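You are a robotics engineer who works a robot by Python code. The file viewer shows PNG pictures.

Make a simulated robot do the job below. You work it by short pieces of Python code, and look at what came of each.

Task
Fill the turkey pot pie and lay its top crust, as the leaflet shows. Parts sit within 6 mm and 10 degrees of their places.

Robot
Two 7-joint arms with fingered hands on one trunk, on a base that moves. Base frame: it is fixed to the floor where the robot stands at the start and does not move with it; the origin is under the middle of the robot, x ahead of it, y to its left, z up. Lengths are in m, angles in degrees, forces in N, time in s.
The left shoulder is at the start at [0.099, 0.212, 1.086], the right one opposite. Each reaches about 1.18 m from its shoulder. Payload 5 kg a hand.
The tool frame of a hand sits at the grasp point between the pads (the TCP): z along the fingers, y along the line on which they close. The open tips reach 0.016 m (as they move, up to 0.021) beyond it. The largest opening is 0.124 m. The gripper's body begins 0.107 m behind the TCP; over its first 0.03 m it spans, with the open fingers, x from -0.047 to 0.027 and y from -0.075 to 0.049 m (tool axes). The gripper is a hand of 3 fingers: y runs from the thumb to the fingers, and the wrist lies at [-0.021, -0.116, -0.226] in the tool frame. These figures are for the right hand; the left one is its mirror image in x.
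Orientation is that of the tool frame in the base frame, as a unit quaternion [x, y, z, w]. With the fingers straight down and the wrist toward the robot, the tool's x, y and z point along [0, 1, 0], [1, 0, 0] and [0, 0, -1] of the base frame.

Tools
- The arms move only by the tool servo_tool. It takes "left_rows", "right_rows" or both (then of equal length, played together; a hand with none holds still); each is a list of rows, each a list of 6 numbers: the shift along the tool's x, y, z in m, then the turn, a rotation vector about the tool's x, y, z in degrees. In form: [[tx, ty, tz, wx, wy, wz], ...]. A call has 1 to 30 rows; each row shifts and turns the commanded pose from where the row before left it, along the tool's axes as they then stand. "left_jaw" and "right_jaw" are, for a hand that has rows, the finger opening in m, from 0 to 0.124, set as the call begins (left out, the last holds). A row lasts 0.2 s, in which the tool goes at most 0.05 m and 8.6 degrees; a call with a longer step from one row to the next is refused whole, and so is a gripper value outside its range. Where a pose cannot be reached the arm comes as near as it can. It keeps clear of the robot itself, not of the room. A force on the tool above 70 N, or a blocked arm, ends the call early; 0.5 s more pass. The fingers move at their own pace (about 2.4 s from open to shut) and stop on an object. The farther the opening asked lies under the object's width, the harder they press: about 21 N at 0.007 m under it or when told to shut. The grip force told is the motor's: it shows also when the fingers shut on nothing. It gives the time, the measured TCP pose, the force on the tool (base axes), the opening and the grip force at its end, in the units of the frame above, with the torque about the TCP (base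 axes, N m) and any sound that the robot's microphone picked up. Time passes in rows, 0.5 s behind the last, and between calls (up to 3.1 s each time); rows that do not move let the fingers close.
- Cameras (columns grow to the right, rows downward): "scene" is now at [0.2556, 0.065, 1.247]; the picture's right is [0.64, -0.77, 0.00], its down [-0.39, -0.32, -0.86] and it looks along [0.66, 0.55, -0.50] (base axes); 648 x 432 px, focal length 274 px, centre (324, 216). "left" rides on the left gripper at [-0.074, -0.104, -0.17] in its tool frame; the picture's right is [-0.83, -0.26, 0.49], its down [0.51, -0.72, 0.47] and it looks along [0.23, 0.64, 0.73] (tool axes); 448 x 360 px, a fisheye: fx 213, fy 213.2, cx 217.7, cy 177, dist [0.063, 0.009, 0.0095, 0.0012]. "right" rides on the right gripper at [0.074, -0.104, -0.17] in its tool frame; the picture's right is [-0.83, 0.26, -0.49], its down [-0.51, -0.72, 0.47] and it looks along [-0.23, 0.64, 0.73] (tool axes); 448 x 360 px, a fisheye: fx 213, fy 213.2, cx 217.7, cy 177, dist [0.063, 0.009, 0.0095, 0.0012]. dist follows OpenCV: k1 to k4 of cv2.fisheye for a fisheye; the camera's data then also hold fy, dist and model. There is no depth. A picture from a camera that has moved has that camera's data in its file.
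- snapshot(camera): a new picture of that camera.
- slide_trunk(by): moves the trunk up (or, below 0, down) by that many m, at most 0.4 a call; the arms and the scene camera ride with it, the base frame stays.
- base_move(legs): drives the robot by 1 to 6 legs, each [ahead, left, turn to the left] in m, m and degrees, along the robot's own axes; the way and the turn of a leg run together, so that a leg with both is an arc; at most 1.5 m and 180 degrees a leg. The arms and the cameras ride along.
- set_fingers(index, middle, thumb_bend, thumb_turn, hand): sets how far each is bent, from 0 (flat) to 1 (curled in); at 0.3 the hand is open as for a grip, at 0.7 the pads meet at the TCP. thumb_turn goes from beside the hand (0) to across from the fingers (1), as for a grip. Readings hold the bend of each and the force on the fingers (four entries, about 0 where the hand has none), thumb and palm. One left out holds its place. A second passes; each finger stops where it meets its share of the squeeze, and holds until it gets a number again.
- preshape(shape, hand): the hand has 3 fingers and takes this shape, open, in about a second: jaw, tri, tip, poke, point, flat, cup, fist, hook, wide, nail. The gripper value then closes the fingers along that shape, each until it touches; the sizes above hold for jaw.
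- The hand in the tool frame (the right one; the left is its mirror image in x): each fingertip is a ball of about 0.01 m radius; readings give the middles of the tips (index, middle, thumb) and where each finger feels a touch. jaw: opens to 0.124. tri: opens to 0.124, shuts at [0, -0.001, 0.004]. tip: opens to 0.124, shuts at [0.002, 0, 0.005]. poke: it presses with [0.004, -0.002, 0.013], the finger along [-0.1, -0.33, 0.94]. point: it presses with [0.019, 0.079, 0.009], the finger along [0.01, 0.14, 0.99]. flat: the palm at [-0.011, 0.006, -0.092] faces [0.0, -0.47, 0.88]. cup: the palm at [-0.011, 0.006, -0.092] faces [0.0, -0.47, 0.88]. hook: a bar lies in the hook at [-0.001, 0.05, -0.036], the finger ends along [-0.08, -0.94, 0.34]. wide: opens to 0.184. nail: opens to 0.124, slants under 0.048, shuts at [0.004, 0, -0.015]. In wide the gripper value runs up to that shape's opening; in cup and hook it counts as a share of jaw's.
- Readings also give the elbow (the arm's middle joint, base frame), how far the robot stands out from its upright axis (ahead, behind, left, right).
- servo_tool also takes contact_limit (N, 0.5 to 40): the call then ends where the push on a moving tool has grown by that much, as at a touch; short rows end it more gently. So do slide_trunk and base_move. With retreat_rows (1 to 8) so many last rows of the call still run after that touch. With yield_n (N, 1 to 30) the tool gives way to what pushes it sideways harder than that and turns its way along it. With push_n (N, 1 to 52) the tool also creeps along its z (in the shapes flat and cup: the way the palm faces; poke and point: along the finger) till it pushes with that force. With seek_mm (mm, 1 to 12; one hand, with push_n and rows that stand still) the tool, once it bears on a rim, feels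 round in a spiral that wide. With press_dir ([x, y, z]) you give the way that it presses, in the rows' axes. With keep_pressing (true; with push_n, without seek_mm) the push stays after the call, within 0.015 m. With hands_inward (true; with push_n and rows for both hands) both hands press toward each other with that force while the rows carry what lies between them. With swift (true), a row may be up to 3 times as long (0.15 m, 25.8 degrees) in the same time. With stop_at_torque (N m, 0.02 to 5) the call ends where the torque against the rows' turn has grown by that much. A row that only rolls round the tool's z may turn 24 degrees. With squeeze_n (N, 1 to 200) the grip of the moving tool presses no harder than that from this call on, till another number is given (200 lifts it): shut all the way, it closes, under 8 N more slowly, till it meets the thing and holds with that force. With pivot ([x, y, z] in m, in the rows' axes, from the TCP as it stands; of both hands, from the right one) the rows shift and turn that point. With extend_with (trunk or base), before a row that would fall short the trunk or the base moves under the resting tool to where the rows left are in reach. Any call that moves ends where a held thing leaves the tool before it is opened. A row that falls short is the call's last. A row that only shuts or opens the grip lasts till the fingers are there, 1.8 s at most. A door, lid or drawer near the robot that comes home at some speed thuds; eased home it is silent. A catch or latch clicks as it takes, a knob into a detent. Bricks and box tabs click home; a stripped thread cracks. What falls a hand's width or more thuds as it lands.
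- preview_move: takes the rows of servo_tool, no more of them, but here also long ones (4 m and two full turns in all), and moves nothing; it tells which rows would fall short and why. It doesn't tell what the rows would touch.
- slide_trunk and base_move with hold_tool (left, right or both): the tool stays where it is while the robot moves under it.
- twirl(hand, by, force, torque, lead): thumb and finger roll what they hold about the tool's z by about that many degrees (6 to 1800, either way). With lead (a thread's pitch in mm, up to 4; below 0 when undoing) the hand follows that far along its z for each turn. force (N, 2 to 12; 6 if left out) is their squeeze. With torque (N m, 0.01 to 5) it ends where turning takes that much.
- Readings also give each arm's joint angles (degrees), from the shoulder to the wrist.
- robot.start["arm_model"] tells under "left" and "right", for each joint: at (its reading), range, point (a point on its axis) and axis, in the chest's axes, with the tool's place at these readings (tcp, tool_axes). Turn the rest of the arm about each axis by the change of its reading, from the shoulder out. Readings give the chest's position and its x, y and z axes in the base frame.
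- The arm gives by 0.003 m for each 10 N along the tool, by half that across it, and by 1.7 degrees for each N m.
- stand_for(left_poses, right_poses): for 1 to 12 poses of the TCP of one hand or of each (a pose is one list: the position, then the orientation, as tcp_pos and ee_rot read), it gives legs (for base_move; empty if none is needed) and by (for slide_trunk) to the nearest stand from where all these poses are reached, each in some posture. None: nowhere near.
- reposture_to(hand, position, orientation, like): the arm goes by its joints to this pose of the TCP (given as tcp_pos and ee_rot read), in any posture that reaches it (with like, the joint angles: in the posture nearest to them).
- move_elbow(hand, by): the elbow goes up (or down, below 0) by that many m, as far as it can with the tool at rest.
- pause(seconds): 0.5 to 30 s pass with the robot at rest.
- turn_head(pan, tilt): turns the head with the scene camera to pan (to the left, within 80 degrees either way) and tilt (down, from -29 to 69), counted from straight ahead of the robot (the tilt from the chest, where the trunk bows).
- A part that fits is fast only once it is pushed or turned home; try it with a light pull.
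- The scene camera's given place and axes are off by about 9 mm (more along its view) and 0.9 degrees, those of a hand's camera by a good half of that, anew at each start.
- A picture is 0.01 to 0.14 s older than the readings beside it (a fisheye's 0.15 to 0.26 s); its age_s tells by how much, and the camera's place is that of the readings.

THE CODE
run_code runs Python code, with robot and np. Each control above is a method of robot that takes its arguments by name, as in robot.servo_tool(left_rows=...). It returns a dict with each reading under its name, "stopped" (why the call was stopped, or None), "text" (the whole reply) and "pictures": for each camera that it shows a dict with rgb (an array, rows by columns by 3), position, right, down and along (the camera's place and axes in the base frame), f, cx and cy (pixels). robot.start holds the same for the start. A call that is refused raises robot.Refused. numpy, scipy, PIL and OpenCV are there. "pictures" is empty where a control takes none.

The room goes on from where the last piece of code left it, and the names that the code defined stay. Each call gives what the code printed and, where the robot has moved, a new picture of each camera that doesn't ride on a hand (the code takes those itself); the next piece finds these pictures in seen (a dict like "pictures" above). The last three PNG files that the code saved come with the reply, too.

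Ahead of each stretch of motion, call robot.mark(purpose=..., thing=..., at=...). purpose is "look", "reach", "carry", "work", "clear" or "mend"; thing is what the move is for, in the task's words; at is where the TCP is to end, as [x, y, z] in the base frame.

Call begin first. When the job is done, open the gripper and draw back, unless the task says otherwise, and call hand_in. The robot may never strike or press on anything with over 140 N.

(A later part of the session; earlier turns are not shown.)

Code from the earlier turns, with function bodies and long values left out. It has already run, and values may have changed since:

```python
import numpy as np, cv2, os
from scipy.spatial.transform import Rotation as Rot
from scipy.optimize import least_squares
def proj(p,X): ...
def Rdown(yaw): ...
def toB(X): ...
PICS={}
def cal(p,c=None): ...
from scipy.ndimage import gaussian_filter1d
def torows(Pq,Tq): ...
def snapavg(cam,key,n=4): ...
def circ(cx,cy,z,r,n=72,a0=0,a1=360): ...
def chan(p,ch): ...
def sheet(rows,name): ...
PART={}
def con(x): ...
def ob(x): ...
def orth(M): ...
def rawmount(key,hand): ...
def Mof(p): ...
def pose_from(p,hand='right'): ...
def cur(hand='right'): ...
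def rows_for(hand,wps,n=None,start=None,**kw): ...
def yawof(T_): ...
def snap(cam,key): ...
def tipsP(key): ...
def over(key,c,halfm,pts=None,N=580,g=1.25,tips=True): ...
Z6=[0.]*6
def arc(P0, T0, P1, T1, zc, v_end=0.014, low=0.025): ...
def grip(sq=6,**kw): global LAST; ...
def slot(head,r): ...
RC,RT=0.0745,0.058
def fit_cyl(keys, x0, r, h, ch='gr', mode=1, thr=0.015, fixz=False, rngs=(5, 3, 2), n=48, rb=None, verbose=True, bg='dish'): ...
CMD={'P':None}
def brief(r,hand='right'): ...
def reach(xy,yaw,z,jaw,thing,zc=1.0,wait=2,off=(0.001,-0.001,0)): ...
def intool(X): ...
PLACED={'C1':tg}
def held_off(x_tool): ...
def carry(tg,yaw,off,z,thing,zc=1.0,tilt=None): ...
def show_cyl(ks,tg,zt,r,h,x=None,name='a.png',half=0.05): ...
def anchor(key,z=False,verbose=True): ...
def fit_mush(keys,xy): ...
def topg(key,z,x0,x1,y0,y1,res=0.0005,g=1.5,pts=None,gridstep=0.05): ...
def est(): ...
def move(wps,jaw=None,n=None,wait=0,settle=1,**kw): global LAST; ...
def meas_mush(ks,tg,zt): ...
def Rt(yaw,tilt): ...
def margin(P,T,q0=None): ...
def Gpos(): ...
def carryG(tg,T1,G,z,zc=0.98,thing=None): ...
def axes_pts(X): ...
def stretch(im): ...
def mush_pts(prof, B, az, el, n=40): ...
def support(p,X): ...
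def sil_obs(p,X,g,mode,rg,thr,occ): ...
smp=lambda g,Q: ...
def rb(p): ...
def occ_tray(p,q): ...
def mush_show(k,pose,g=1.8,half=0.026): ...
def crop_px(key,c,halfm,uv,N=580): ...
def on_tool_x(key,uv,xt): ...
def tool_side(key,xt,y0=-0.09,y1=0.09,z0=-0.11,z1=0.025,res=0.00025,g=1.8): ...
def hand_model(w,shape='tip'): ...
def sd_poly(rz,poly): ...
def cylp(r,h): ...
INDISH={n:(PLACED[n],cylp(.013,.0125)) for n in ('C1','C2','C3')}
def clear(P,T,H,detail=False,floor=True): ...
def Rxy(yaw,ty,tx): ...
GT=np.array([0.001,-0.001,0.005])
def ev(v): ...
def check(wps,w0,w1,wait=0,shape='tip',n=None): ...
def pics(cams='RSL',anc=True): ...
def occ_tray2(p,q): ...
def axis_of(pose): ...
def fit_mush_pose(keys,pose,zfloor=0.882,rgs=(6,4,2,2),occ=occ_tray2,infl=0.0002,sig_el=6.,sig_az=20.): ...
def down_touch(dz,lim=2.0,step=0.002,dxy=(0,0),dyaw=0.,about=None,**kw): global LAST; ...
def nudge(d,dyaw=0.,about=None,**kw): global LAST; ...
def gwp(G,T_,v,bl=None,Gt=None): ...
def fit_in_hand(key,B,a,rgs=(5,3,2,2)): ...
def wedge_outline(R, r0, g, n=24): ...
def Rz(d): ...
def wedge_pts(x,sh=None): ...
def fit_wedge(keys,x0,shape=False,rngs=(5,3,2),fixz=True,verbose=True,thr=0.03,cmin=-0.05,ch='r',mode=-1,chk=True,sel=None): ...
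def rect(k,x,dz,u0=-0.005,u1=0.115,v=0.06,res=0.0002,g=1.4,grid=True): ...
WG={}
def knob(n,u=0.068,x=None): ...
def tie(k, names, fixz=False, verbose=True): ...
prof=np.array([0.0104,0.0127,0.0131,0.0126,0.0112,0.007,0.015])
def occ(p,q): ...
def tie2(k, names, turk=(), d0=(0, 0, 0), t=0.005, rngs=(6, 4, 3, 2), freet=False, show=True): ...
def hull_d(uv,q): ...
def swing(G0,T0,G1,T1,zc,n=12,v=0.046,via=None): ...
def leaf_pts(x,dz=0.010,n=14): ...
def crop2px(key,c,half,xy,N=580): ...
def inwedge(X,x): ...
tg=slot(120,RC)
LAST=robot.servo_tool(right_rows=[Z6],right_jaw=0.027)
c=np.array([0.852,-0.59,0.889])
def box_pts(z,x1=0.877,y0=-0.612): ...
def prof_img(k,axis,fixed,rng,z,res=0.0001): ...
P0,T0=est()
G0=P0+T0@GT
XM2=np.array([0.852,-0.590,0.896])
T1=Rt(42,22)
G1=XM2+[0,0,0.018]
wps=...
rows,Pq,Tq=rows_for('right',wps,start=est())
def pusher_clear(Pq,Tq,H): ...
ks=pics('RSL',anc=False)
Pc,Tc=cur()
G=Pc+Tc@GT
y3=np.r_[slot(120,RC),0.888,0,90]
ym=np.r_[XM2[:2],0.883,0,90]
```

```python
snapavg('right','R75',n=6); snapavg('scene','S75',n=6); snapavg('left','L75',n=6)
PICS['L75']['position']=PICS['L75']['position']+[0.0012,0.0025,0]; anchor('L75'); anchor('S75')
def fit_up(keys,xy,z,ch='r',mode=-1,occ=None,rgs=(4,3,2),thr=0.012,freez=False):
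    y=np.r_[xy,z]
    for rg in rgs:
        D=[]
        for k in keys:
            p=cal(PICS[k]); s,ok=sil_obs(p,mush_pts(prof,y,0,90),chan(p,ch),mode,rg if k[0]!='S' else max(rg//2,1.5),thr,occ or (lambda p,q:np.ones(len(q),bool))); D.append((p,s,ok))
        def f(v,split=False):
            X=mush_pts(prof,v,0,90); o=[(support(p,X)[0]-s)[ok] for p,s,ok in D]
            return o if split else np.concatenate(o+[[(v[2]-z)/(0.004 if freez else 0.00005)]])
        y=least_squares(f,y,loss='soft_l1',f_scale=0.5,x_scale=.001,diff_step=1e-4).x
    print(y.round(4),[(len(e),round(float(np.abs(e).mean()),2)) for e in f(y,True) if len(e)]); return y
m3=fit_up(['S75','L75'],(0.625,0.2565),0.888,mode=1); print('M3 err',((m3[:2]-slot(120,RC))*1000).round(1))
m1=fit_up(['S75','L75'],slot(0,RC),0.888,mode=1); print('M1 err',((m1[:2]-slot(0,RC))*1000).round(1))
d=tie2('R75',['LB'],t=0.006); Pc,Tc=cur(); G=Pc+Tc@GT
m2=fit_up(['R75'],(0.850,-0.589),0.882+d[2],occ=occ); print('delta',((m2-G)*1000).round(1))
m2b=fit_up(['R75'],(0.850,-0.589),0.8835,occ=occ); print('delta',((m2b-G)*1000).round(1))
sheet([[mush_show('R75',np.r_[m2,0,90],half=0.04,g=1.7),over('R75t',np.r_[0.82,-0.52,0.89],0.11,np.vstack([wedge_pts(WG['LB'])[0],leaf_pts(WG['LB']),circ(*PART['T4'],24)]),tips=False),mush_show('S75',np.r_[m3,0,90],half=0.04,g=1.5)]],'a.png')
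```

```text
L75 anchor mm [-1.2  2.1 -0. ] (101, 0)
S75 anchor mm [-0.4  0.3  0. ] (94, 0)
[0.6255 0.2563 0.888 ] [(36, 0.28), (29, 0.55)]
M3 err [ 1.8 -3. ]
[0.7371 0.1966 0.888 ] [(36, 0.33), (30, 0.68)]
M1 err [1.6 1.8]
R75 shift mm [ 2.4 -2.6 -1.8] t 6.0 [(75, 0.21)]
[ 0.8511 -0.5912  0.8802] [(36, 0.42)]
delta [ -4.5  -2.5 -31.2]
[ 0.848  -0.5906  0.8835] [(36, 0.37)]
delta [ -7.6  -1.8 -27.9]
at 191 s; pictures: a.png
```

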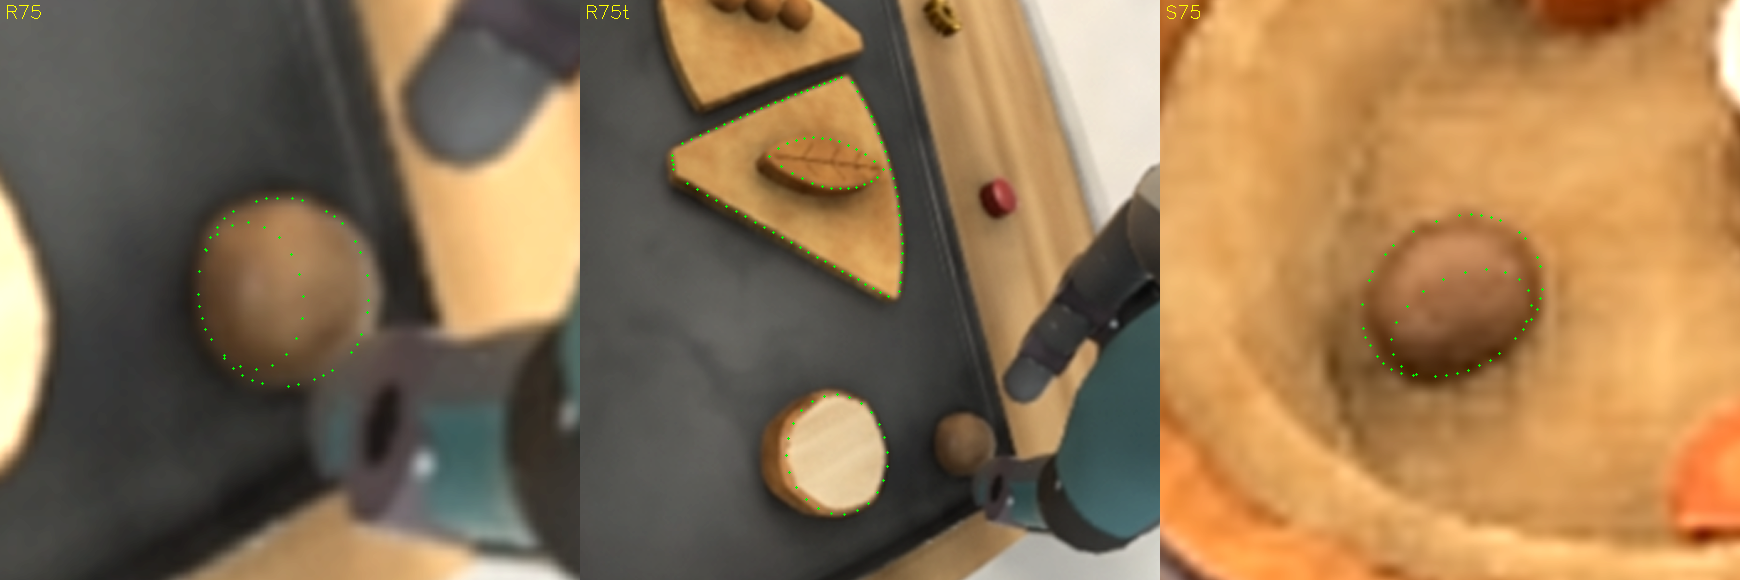

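```python
down_touch(0.023,lim=1.5,step=0.003,dxy=(-0.0042,-0.0024),right_jaw=0.021)
snapavg('right','R76',n=6); k='R76'
d=tie2(k,['LB'],t=0.006); Pc,Tc=cur(); f=np.array(LAST['right_fingertips']); Gt=(f[0]+f[2])/2; G=Pc+Tc@Gt
m2=fit_up([k],m2[:2],0.882+d[2],occ=occ); print('G',G.round(4),'delta',((m2-G)*1000).round(1))
sheet([[mush_show(k,np.r_[m2,0,90],half=0.04,g=1.9),over(k,G,0.04,None,g=1.9)]],'a.png')
```

```text
t 193.2 stop stopped in row 8 (right hand): the force on the tool changed P [ 0.8488 -0.589   0.9026] rd [ 0.8493 -0.5915  0.9031] yaw 41.9 F [ 0.   1.4 -0.4] w 0.0222 ff [0.4, 0.0, 0.0, 0.0, 1.6, 0.1] q [96, 68, -66, 77, 88, -48, -44]
    ['right_fingertips: [[0.0016, 0.0202, 0.0043], [-0.0124, -0.0054, -0.0571], [0.001, -0.0218, 0.0027]]', 'right_touch: [[0.003, 0.0127, 0.0091], -, [-0.0049, -0.0229, 0.0105]]']
R76 shift mm [ 1.3 -1.6  0.7] t 6.0 [(76, 0.19)]
[ 0.8485 -0.5911  0.8827] [(28, 0.61)]
G [ 0.8483 -0.5896  0.8989] delta [  0.2  -1.5 -16.2]
at 193 s; pictures: scene, a.png
```

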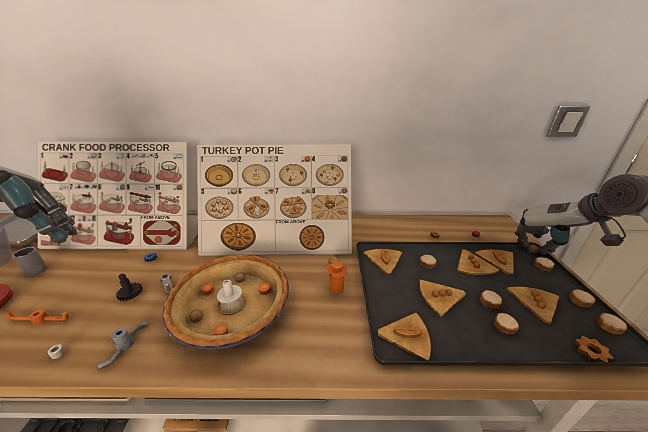

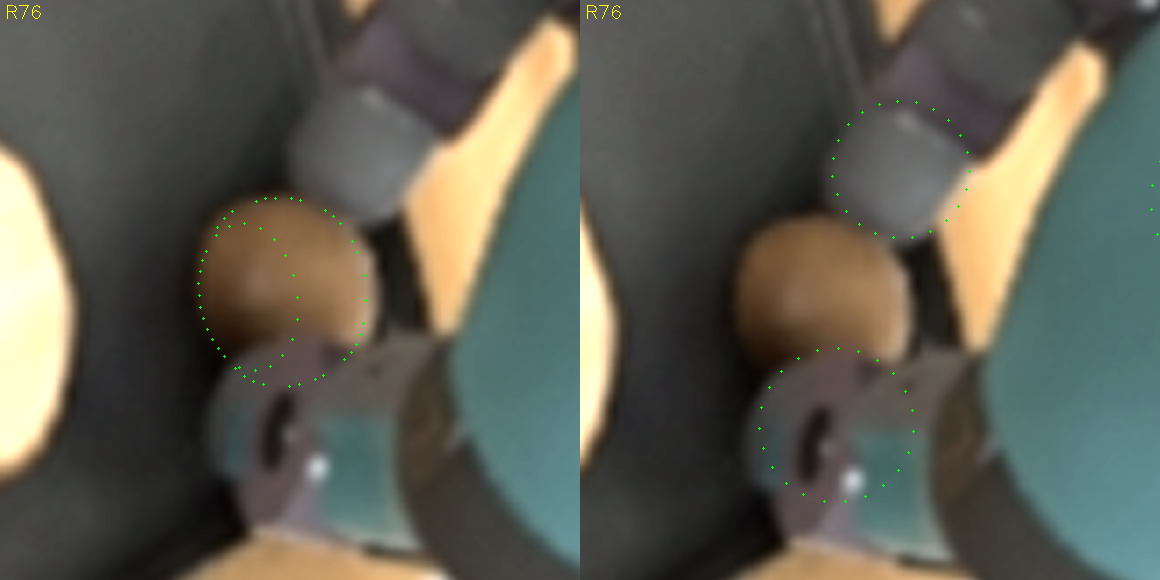

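```python
P0,T0=est(); robot.mark(purpose='work',thing='mushroom',at=toB(P0+[-0.004,0.009,0]).tolist())
grip(1.5)
P0,T0=est(); dv=np.array([-0.004,0.009,-0.0005]); Pq=[P0+dv*f_ for f_ in (0,0.25,0.65,1)]
LAST=robot.servo_tool(right_rows=torows(Pq,[T0]*4)); brief(LAST); CMD['P']=Pq[-1]; CMD['T']=T0
snapavg('right','R77',n=6); k='R77'
d=tie2(k,['LB'],t=0.006); Pc,Tc=cur(); f=np.array(LAST['right_fingertips']); Gt=(f[0]+f[2])/2; G=Pc+Tc@Gt
m2=fit_up([k],G[:2]+[0,-0.0015],0.882+d[2],occ=occ); print('G',G.round(4),'delta',((m2-G)*1000).round(1))
sheet([[mush_show(k,np.r_[m2,0,90],half=0.04,g=1.9),over(k,G,0.04,None,g=1.9)]],'a.png')
```

```text
t 193.9 stop  P [ 0.8488 -0.5892  0.9029] rd [ 0.8492 -0.5918  0.9034] yaw 41.8 F [0.4 0.9 0.1] w 0.0193 ff [1.2, 0.0, 0.0, 0.0, 1.9, 0.0] q [96, 68, -66, 77, 88, -48, -44]
    ['right_mean force: [-0.85, 0.88, 0.14]', 'right_fingertips: [[0.0015, 0.0205, 0.0057], [-0.0128, -0.0043, -0.0606], [0.0, -0.0211, 0.0039]]', 'right_touch: [[0.0033, 0.0123, 0.0097], -, [-0.0023, -0.0182, 0.0093]]']
t 194.9 stop  P [ 0.8448 -0.5821  0.9028] rd [ 0.8452 -0.5831  0.9032] yaw 41.8 F [-1.1 -0.6  1.7] w 0.0219 ff [1.9, 0.0, 0.0, 0.0, 1.5, 0.1] q [96, 68, -66, 79, 87, -48, -43]
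    ['right_fingertips: [[0.0016, 0.0186, 0.0049], [-0.0128, -0.0043, -0.0606], [0.0001, -0.0207, 0.003]]', 'right_touch: [[0.0032, 0.0119, 0.0077], -, [0.0019, -0.0126, 0.0072]]']
R77 shift mm [ 0.7 -3.   0.8] t 6.0 [(76, 0.2)]
[ 0.8447 -0.5846  0.8828] [(28, 0.66)]
G [ 0.8445 -0.5833  0.8988] delta [  0.2  -1.2 -16. ]
at 195 s; pictures: scene, a.png
```

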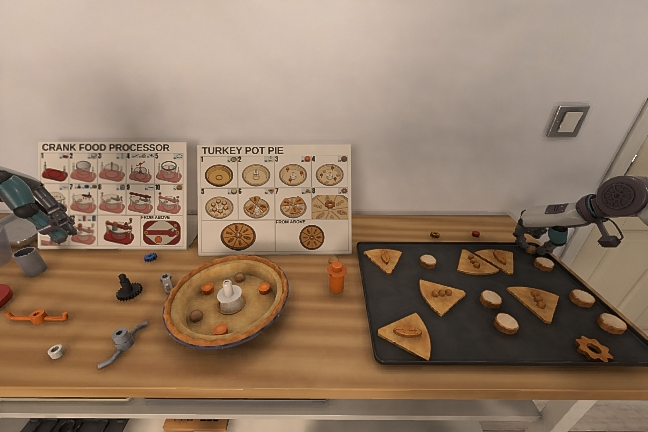

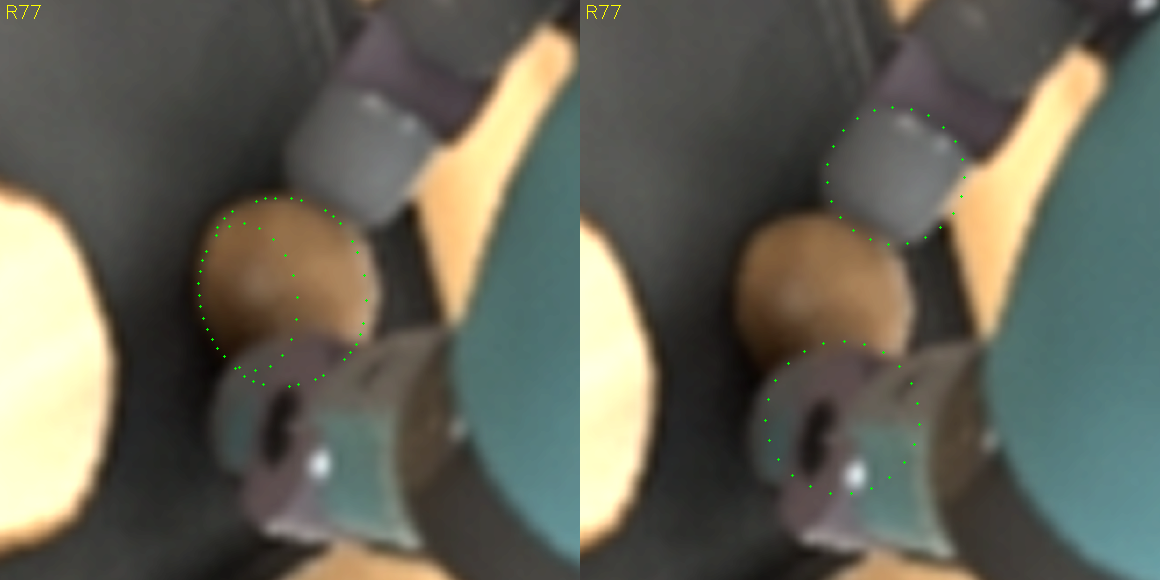

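```python
robot.mark(purpose='reach',thing='mushroom',at=toB(est()[0]-[0,0,0.004]).tolist())
P0,T0=est(); Pq=[P0,P0]+[P0+np.array([0.0003,-0.0007,0])*min(1,i)-[0,0,0.0015*i] for i in range(1,6)]
LAST=robot.servo_tool(right_rows=torows(Pq,[T0]*len(Pq)),right_jaw=0.024,contact_limit=2.0); brief(LAST); CMD['P']=Pq[-1]; CMD['T']=T0; CMD['zfree']=True
snapavg('right','R78',n=6); k='R78'
d=tie2(k,['LB'],t=0.006); Pc,Tc=cur(); f=np.array(LAST['right_fingertips']); Gt=(f[0]+f[2])/2; G=Pc+Tc@Gt
m2=fit_up([k],m2[:2],0.882+d[2],occ=occ); print('G',G.round(4),'delta',((m2-G)*1000).round(1),'tool x',((m2-G)[:2]@Rdown(42)[:2,0]*1000).round(1))
sheet([[mush_show(k,np.r_[m2,0,90],half=0.04,g=1.9),over(k,G,0.04,None,g=1.9)]],'a.png')
```

```text
t 196.3 stop stopped in row 4 (right hand): the force on the tool changed P [ 0.8452 -0.5812  0.9026] rd [ 0.8447 -0.5828  0.9019] yaw 41.9 F [-0.5  0.7  0.5] w 0.0239 ff [0.6, 0.0, 0.0, 0.0, 0.4, 0.0] q [96, 68, -66, 79, 87, -48, -43]
    ['right_fingertips: [[0.0023, 0.0203, 0.0048], [-0.0128, -0.0043, -0.0606], [0.0, -0.0223, 0.0035]]', 'right_touch: [[0.004, 0.0161, 0.0111], -, [0.0022, -0.0126, 0.0074]]']
R78 shift mm [ 1.  -2.3  1.8] t 6.0 [(76, 0.17)]
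[ 0.8446 -0.5835  0.8838] [(28, 0.61)]
G [ 0.8447 -0.5822  0.8983] delta [ -0.1  -1.3 -14.6] tool x -0.9
at 196 s; pictures: scene, a.png
```

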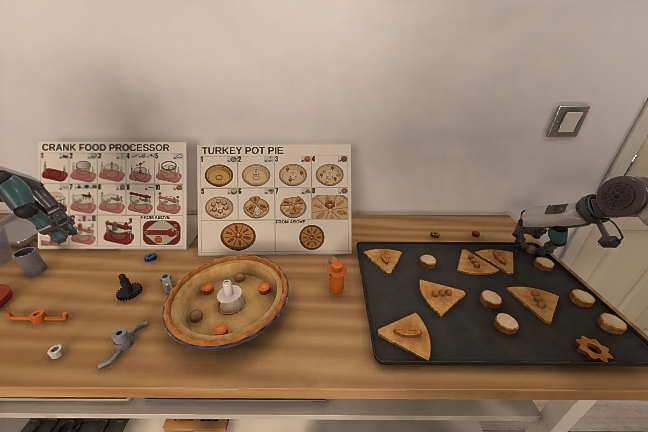

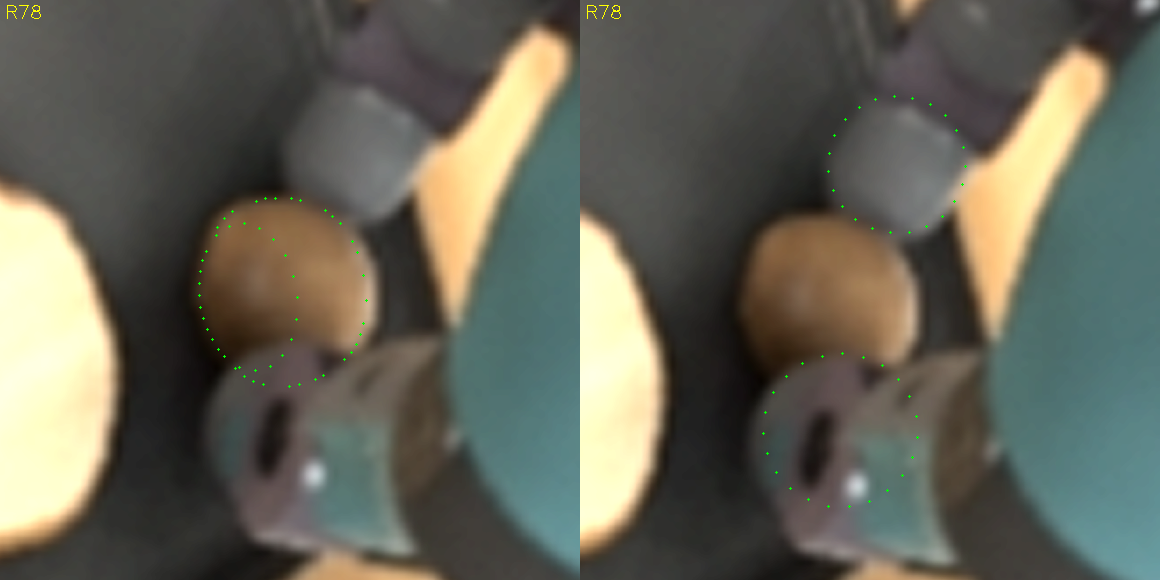

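```python
P0,T0=est(); G0=P0+T0@GT; kb=knob('LB')+[0.001,-0.0023]+(G0[:2]-m2[:2])*0.7; G1=np.r_[kb,G0[2]+0.0158]; T1=Rt(75,22); zc=G0[2]+0.023
wps=[gwp(G0+[0,0,0.010],T0,0.010,0.0001),gwp(np.r_[G0[:2]+(kb-G0[:2])*0.12,zc],Rt(46,22),0.02,0.005),gwp(np.r_[G0[:2]+(kb-G0[:2])*0.93,zc],Rt(73,22),0.035,0.005),gwp(G1+[0,0,0.003],T1,0.008,0.0001),gwp(G1,T1,0.004)]
rows,Pq,Tq=rows_for('right',wps,start=est()); print(len(rows),np.array([P_+T_@GT for P_,T_ in zip(Pq,Tq)]).round(4),margin(Pq[-1],Tq[-1])); print(robot.preview_move(right_rows=rows)['text'][:25])
```

```text
9 [[ 0.8451 -0.5837  0.8973]
 [ 0.8451 -0.5837  0.9063]
 [ 0.8425 -0.5754  0.9155]
 [ 0.8373 -0.5588  0.9203]
 [ 0.8297 -0.5346  0.9203]
 [ 0.8218 -0.5096  0.9203]
 [ 0.816  -0.4911  0.9203]
 [ 0.813  -0.4815  0.9197]
 [ 0.8109 -0.4747  0.9166]
 [ 0.8106 -0.4738  0.9131]] (50, [82, 63, -44, 84, 99, -65, -74])
every row is in reach
rig
at 196 s; pictures: scene
```

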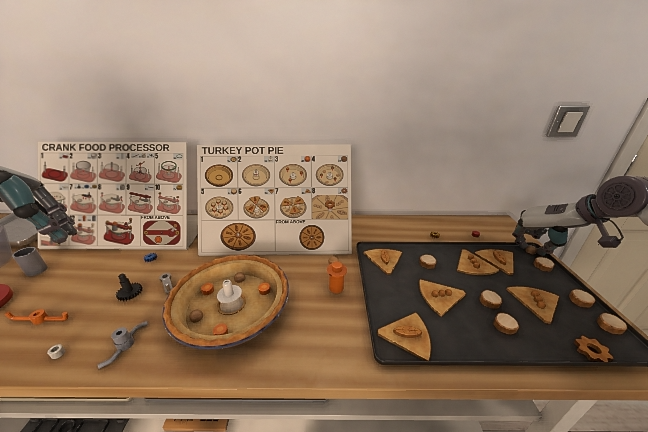

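```python
robot.mark(purpose='carry',thing='mushroom',at=toB(G1-T1@GT).tolist())
r1=robot.servo_tool(right_rows=[Z6],right_jaw=0.0,squeeze_n=1.5)
LAST=robot.servo_tool(right_rows=rows); print(r1['right_finger forces'],r1['right_touch']); brief(LAST); CMD['P']=Pq[-1].copy(); CMD['T']=Tq[-1].copy(); CMD['zfree']=False
snapavg('right','R79',n=6); snapavg('scene','S79',n=4); k='R79'
d=tie2(k,['LB','BE'],t=0.006); Pc,Tc=cur(); f=np.array(LAST['right_fingertips']); Gt=(f[0]+f[2])/2; G=Pc+Tc@Gt
print('G',G.round(4),'in wedge',inwedge(G-d,WG['LB']).round(4))
sheet([[mush_show(k,np.r_[G[:2],0.897+d[2],0,90],half=0.04,g=1.6),over(k+'t',G,0.07,np.vstack([wedge_pts(WG['LB'])[0],leaf_pts(WG['LB'])]),g=1.5,tips=False),over('S79',G,0.06,None,g=1.6,tips=False)]],'a.png')
```

```text
[1.2, 0.0, 0.0, 0.0, 0.7, 0.0] [[0.0038, 0.0155, 0.0099], None, [0.0023, -0.0117, 0.0081]]
t 198.2 stop stopped in row 4 (right hand): the held thing left the tool; P [ 0.8445 -0.5788  0.9157] rd [ 0.8447 -0.579   0.9159] yaw 43.9 F [-0.7  0.2  0.1] w 0.0098 ff [0.0, 0.0, 0.0, 0.0, 0.0, 0.0] q [96, 68, -65, 79, 89, -50, -45]
    ['right_fingertips: [[0.003, 0.0147, 0.0061], [-0.0134, -0.0051, -0.0576], [-0.0002, -0.0165, 0.0037]]']
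R79 shift mm [ 1.4 -3.5  1. ] t 6.0 [(75, 0.3), (76, 0.33)]
G [ 0.8442 -0.5798  0.9106] in wedge [ 0.1032 -0.1045  0.0227]
at 198 s; pictures: scene, a.png
```

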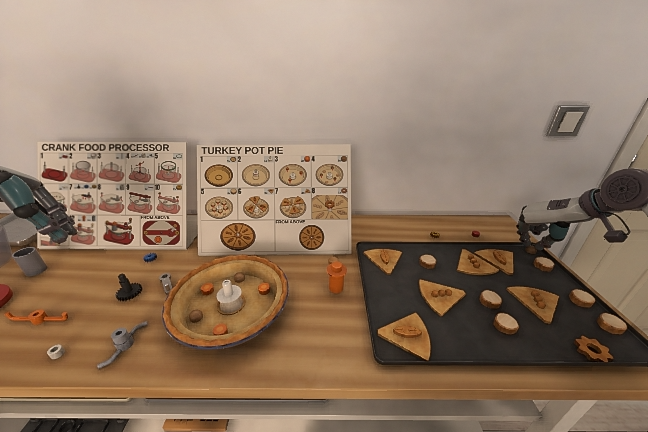

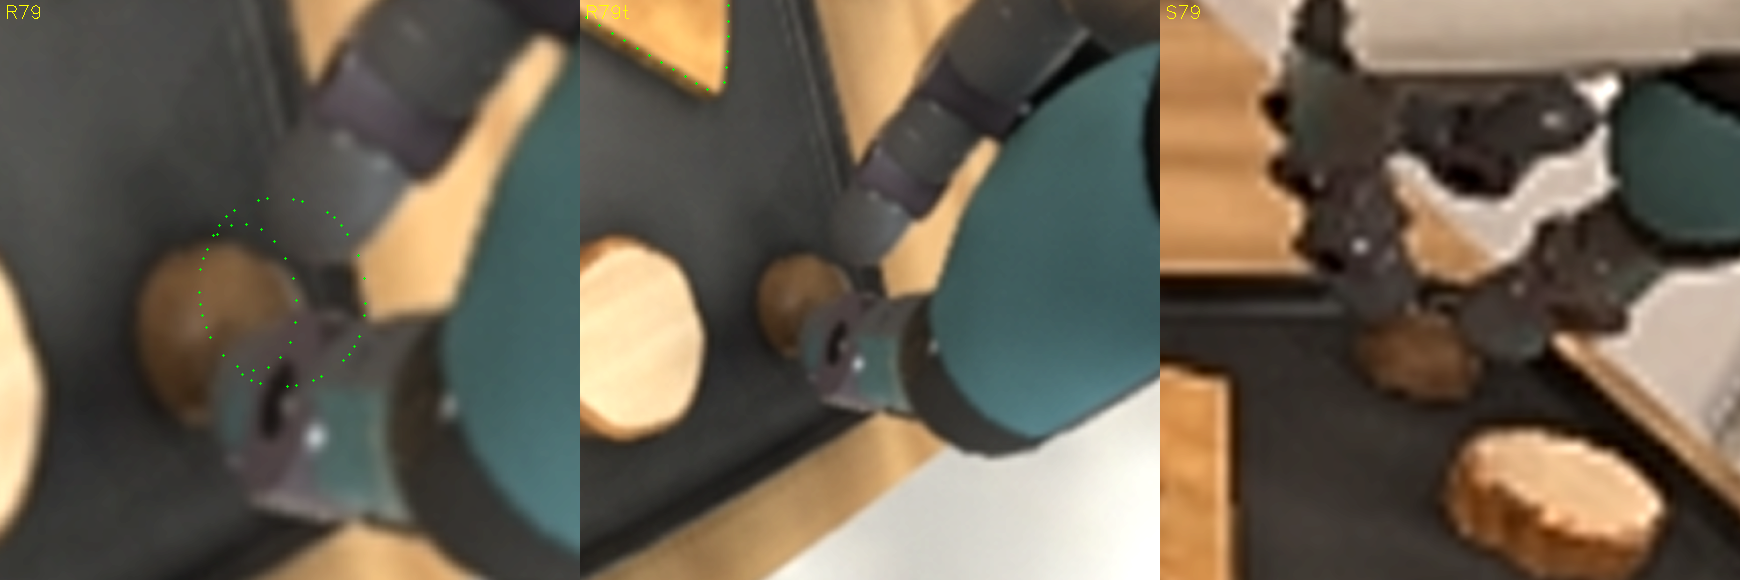

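```python
m2=fit_up([k],m2[:2],0.882+d[2],occ=occ)
P0,T0=est(); G0=P0+T0@GT; XM=np.r_[m2[:2]+(G0-G)[:2]*0.5,0.8945]; T1=Rt(38,50); G1=XM+[0,0,0.008]
print(margin(*gwp(XM,T1,0)[:2]))
wps=[gwp(G0+(G1-G0)*[f_,f_,0.0]+[0,0,0.002],Rt(44-6*f_,22+28*f_),0.03,0.0001) for f_ in (0.25,0.5,0.75)]+[gwp(G1+[0,0,0.007],T1,0.02,0.0001),gwp(G1,T1,0.006)]
robot.mark(purpose='mend',thing='mushroom',at=toB(XM-T1@GT).tolist())
move(wps,jaw=0.028)
snapavg('right','R80',n=6); snapavg('scene','S80',n=4); k='R80'
d=tie2(k,['LB','BE'],t=0.006); Pc,Tc=cur(); f=np.array(LAST['right_fingertips']); Gt=(f[0]+f[2])/2; G=Pc+Tc@Gt
m2t=np.array([0.8446-0.001,-0.5835+0.0023,0.882]); print('G',G.round(4),'pred',(m2t+d).round(4),'delta',((m2t+d-G)*1000).round(1))
sheet([[mush_show(k+'t',np.r_[m2t,0,90],half=0.04,g=1.8),over(k+'t',[0.8,-0.53,0.89],0.11,np.vstack([wedge_pts(WG['LB'])[0],leaf_pts(WG['LB']),circ(*PART['T4'],24)]),g=1.5,tips=False),over('S80',G,0.06,None,g=1.6,tips=False)]],'a.png')
```

```text
[ 0.8457 -0.5849  0.883 ] [(27, 0.49)]
(48, [83, 72, -61, 96, 35, -37, -11])
rows 9 t 200.4 stop  P [ 0.8455 -0.582   0.907 ] rd [ 0.8446 -0.5811  0.9064] yaw 37.8 F [0.3 0.4 0.3] w 0.0258 ff [0.1, 0.0, 0.0, 0.0, 0.0, 0.0] q [88, 72, -66, 96, 36, -38, -10]
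    ['right_fingertips: [[0.0015, 0.0243, 0.0049], [-0.0134, -0.0051, -0.0576], [0.0002, -0.0246, 0.0035]]']
    err mm [ 0.9 -0.1  0.5] deg [ 0.2   0.11 -0.17]
R80 shift mm [ 0.5 -4.6  2.3] t 6.0 [(73, 0.32), (37, 0.34)]
G [ 0.847  -0.5842  0.9036] pred [ 0.8441 -0.5858  0.8843] delta [ -2.9  -1.6 -19.3]
at 200 s; pictures: scene, a.png
```

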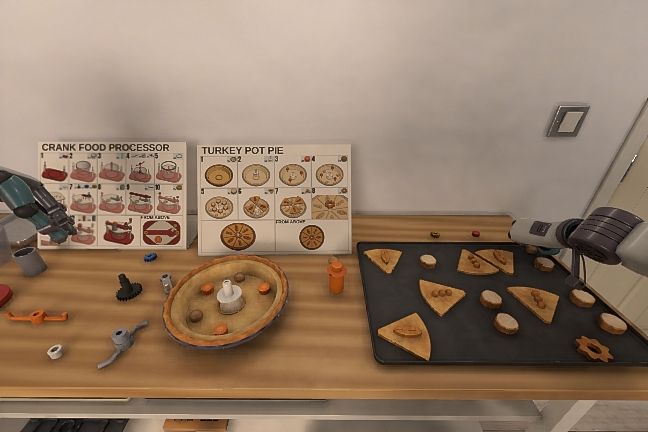

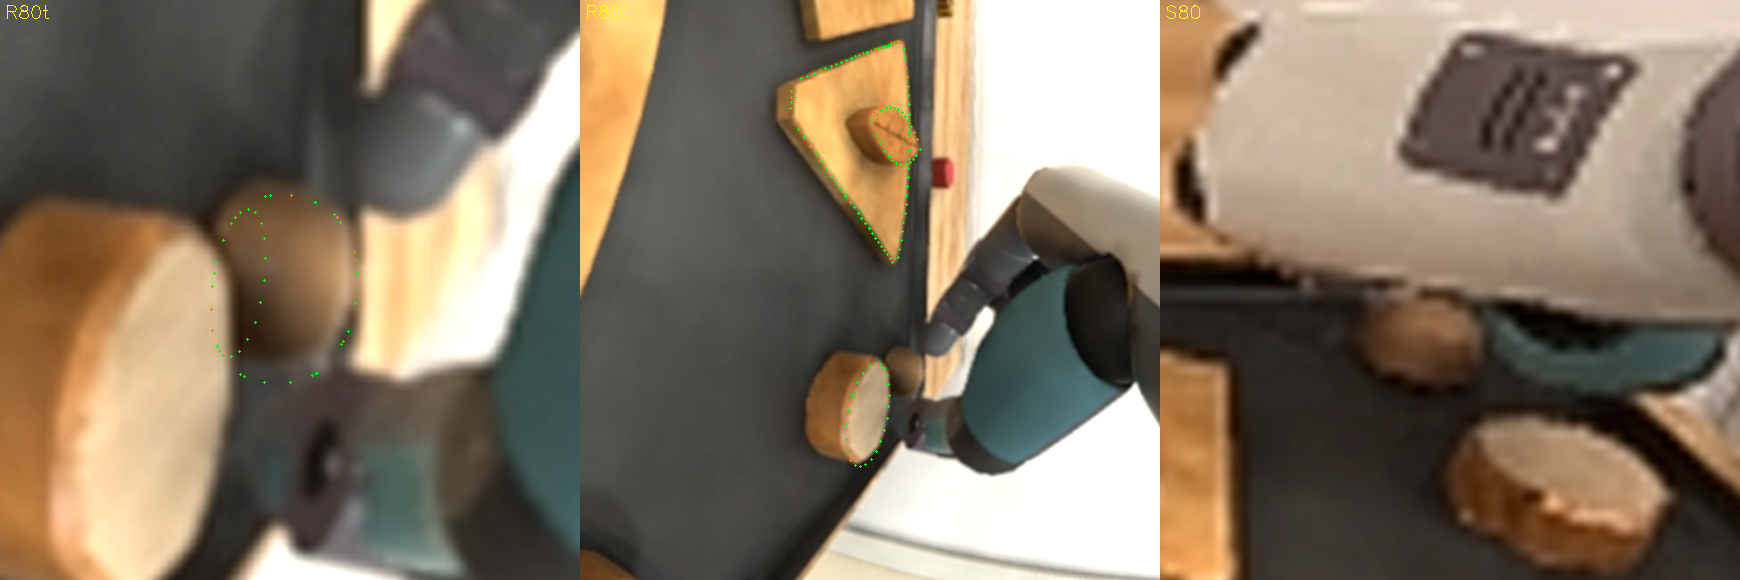

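```python
down_touch(0.012,lim=1.5,step=0.002,dxy=(-0.002,0.0005))
snapavg('right','R81',n=4); k='R81'; Pc,Tc=cur(); G=Pc+Tc@GT; print('G',G.round(4))
sheet([[mush_show(k,np.r_[G-[0,0,0.0102],0,90],half=0.04,g=1.8)]],'a.png')
```

```text
t 202.1 stop stopped in row 6 (right hand): the force on the tool changed P [ 0.8419 -0.5783  0.8993] rd [ 0.8415 -0.5805  0.898 ] yaw 37.7 F [ 0.8 -0.   0.2] w 0.0262 ff [0.5, 0.1, 0.0, 0.0, 0.0, 0.0] q [87, 72, -66, 96, 35, -37, -8]
    ['right_fingertips: [[0.0015, 0.0243, 0.0049], [-0.0134, -0.0051, -0.0576], [0.0002, -0.0246, 0.0035]]', 'right_touch: [[0.0051, 0.0261, 0.0166], -, -]']
G [ 0.8431 -0.5814  0.8953]
at 202 s; pictures: scene, a.png
```

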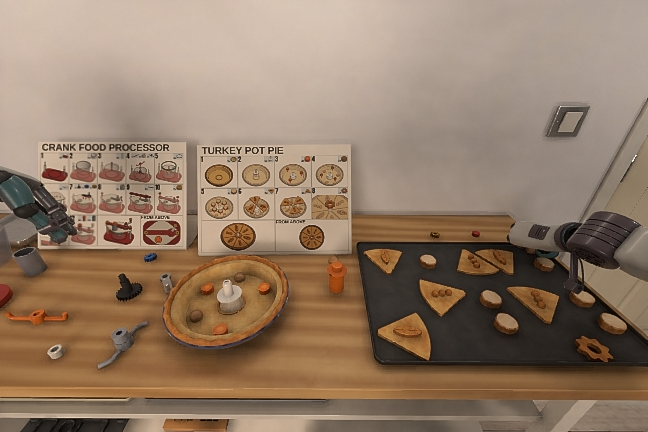

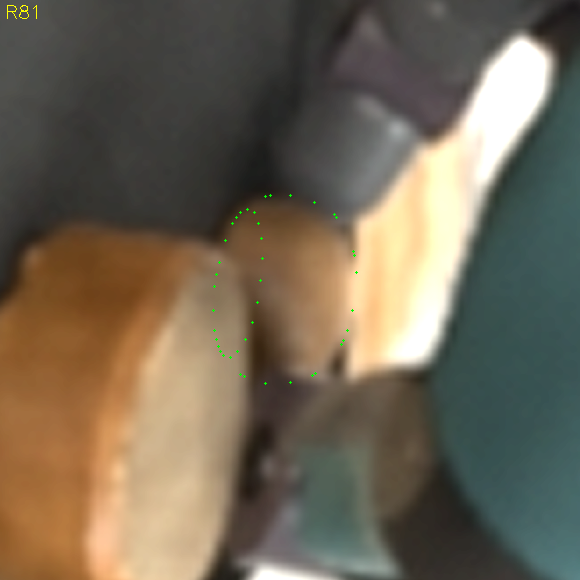

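```python
grip(2.5)
snapavg('right','R82',n=4); k='R82'; Pc,Tc=cur(); f=np.array(LAST['right_fingertips']); Gt=(f[0]+f[2])/2; G=Pc+Tc@Gt; print('G',G.round(4))
for i in (0,2):
    t_=LAST['right_touch'][i]
    if t_: print('contact - centre (world) mm',(Tc@(np.array(t_)-f[i])*1000).round(1))
sheet([[mush_show(k,np.r_[G-[0,0,0.0106],0,90],half=0.04,g=1.8)]],'a.png')
```

```text
t 203.2 stop  P [ 0.8421 -0.5781  0.8997] rd [ 0.8415 -0.5802  0.8984] yaw 37.7 F [0.5 0.6 1.5] w 0.0195 ff [4.2, 0.1, 0.0, 0.1, 2.5, 0.0] q [87, 72, -66, 96, 35, -37, -8]
    ['right_mean force: [0.09, 0.15, 1.09]', 'right_fingertips: [[0.0017, 0.0209, 0.005], [-0.0119, -0.0041, -0.0617], [0.0002, -0.0202, 0.0043]]', 'right_touch: [[0.0032, 0.0164, 0.0108], -, [0.002, -0.0115, 0.0082]]']
G [ 0.8441 -0.5802  0.896 ]
contact - centre (world) mm [-1.4 -5.5 -4.9]
contact - centre (world) mm [ 8.   3.9 -3.9]
at 203 s; pictures: scene, a.png
```

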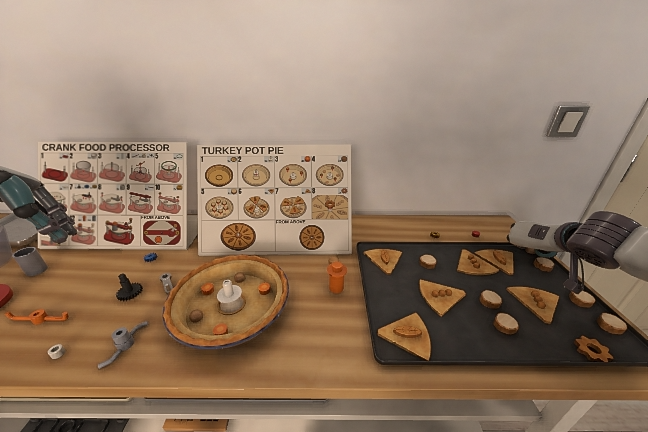

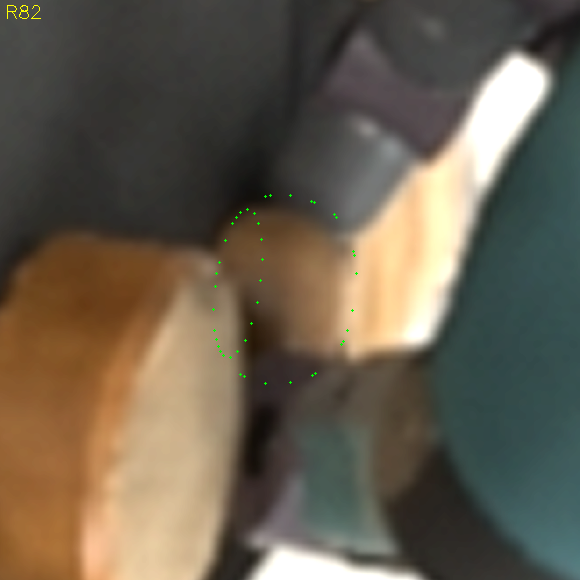

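```python
P0,T0=est(); G0=P0+T0@GT; yv=Rdown(38)[:,1]; ev=Rdown(38)[:,0]; piv=G0+0.022*yv-[0,0,0.0106]
Pq=[P0,P0];Tq=[T0,T0]
for a in (1.2,2.4,3.2,4.0):
    R_=Rot.from_rotvec(-np.radians(a)*ev).as_matrix(); Pq.append(piv+R_@(P0-piv)); Tq.append(R_@T0)
LAST=robot.servo_tool(right_rows=torows(Pq,Tq),right_jaw=0.0255,contact_limit=2.5); brief(LAST); CMD['P']=None; CMD['T']=None
print('tilt',np.degrees(np.arcsin(cur()[1][2,1])).round(2))
grip(2.0)
snapavg('right','R83',n=4); k='R83'; Pc,Tc=cur(); f=np.array(LAST['right_fingertips']); Gt=(f[0]+f[2])/2; G=Pc+Tc@Gt; print('G',G.round(4),'dist',np.linalg.norm(f[0]-f[2]).round(4))
for i in (0,2):
    t_=LAST['right_touch'][i]
    if t_: print('contact - centre (world) mm',(Tc@(np.array(t_)-f[i])*1000).round(1))
d=tie2(k,['LB','BE'],t=0.006)
sheet([[mush_show(k,np.r_[G-[0,0,0.0095],0,90],half=0.04,g=1.8)]],'a.png')
```

```text
t 205.3 stop  P [ 0.8414 -0.5807  0.8984] rd [ 0.8403 -0.5825  0.8991] yaw 37.7 F [-0.5  0.3  1.8] w 0.025 ff [0.0, 0.0, 0.0, 0.0, 1.9, 0.1] q [85, 73, -64, 97, 32, -34, -3]
    ['right_fingertips: [[0.0024, 0.0246, 0.0046], [-0.0119, -0.0041, -0.0617], [-0.0019, -0.0231, 0.0035]]', 'right_touch: [-, -, [0.0034, -0.0267, 0.0172]]']
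tilt 3.85
t 206.3 stop  P [ 0.8405 -0.5797  0.899 ] rd [ 0.8403 -0.5828  0.8977] yaw 37.7 F [-0.4 -0.2  3. ] w 0.0206 ff [1.8, 0.0, 0.2, 0.0, 4.0, 0.0] q [85, 73, -64, 96, 32, -34, -3]
    ['right_mean force: [0.07, -0.56, 2.48]', 'right_fingertips: [[0.0013, 0.0209, 0.0053], [-0.0114, -0.0042, -0.0601], [-0.0023, -0.0214, 0.0041]]', 'right_touch: [[0.0009, 0.0125, 0.0077], -, [0.0027, -0.0194, 0.0123]]']
G [ 0.8429 -0.5828  0.8963] dist 0.0425
contact - centre (world) mm [-5.3 -6.7 -1.8]
contact - centre (world) mm [ 3.9 -0.8 -9. ]
R83 shift mm [-1.1 -2.3  3.7] t 6.0 [(71, 0.28), (36, 0.23)]
at 206 s; pictures: scene, a.png
```

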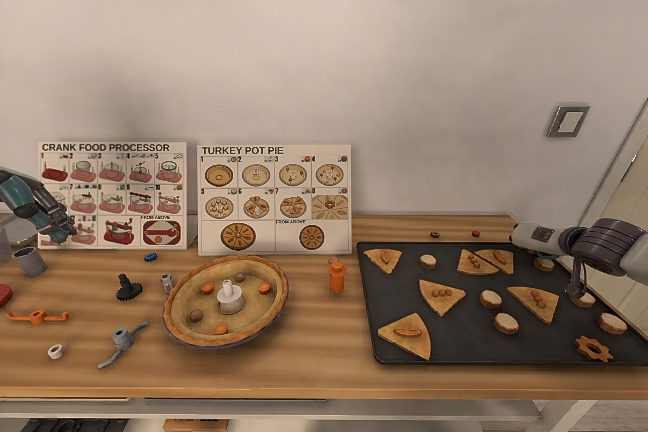

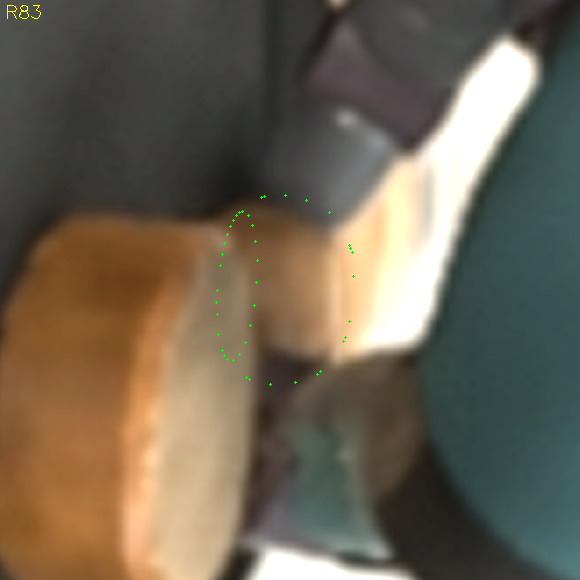

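```python
P0,T0=est(); G0=P0+T0@GT; dv=np.array([-0.034,0.109]); G1=np.r_[G0[:2]+dv,G0[2]+0.0155]; zc=G0[2]+0.023; Tz=lambda a:Rz(a)@T0
wps=[gwp(G0+[0,0,0.010],T0,0.010,0.0001),gwp(np.r_[G0[:2]+dv*0.12,zc],Tz(4),0.02,0.005),gwp(np.r_[G0[:2]+dv*0.93,zc],Tz(30),0.038,0.005),gwp(G1+[0,0,0.003],Tz(32),0.009,0.0001),gwp(G1,Tz(32),0.004)]
robot.mark(purpose='carry',thing='mushroom',at=toB(G1-Tz(32)@GT).tolist())
move(wps,settle=0)
snapavg('right','R84',n=6); snapavg('scene','S84',n=4); k='R84'
Pc,Tc=cur(); f=np.array(LAST['right_fingertips']); Gt=(f[0]+f[2])/2; G=Pc+Tc@Gt; d=tie2(k,['LB','BE'],t=0.006)
print('G',G.round(4),'in wedge',inwedge(G-d,WG['LB']).round(4),'dist',np.linalg.norm(f[0]-f[2]).round(4))
sheet([[mush_show(k,np.r_[G-[0,0,0.0095],0,90],half=0.04,g=1.6),over(k+'t',G,0.09,np.vstack([wedge_pts(WG['LB'])[0],leaf_pts(WG['LB'])]),g=1.5,tips=False),over('S84',G,0.06,None,g=1.6,tips=False)]],'a.png')
```

```text
rows 9 t 207.6 stop stopped in row 5 (right hand): the held thing left the tool; P [ 0.835  -0.5622  0.9198] rd [ 0.8346 -0.5645  0.9196] yaw 43.5 F [ 0.7  0.3 -0.5] w 0.0123 ff [0.0, 0.0, 0.0, 0.1, 0.0, 0.0] q [86, 75, -65, 99, 39, -31, -12]
    ['right_fingertips: [[0.0029, 0.0147, 0.005], [-0.0129, -0.0049, -0.0568], [-0.0006, -0.016, 0.0031]]']
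    err mm [ 29.9 -88.9   5.8] deg [ -0.22  -0.13 -26.17]
R84 shift mm [-0.8 -2.   3.2] t 6.0 [(74, 0.41), (54, 0.33)]
G [ 0.8363 -0.564   0.9163] in wedge [ 0.0972 -0.0902  0.026 ] dist 0.031
at 208 s; pictures: scene, a.png
```

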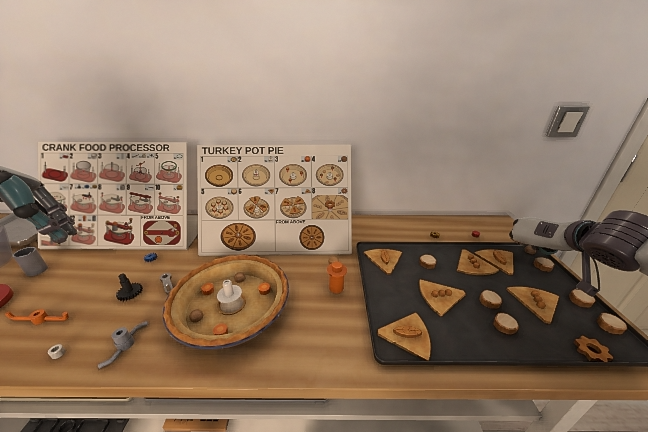

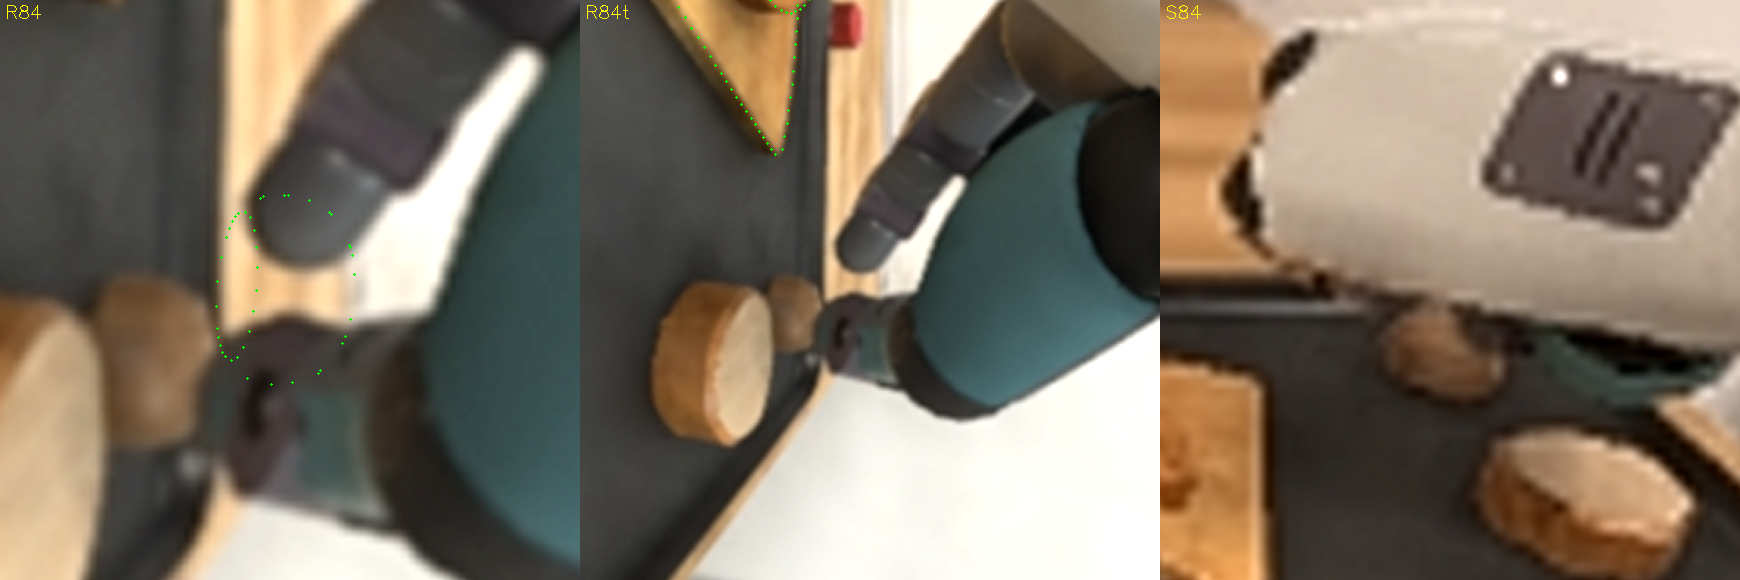

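```python
snapavg('right','R85',n=8); snapavg('scene','S85',n=8); k='R85'
d=tie2(k,['LB','BE'],t=0.006); ds=tie2('S85',['LB','BE','BF'],t=0.006,rngs=(3,2,2))
c=np.array([0.843,-0.58,0.889])
sheet([[mush_show(k+'t',np.r_[c[:2],0.882,0,90],half=0.04,g=1.8),mush_show('S85t',np.r_[c[:2],0.882,0,90],half=0.04,g=1.8),mush_show('S75',np.r_[0.8495,-0.589,0.882,0,90],half=0.04,g=1.8)]],'a.png')
```

```text
R85 shift mm [-0.8 -2.   3.3] t 6.0 [(73, 0.36), (54, 0.32)]
S85 shift mm [-5.1  7.2  4.5] t 6.0 [(57, 0.44), (57, 0.43), (76, 0.31)]
at 208 s; pictures: a.png
```

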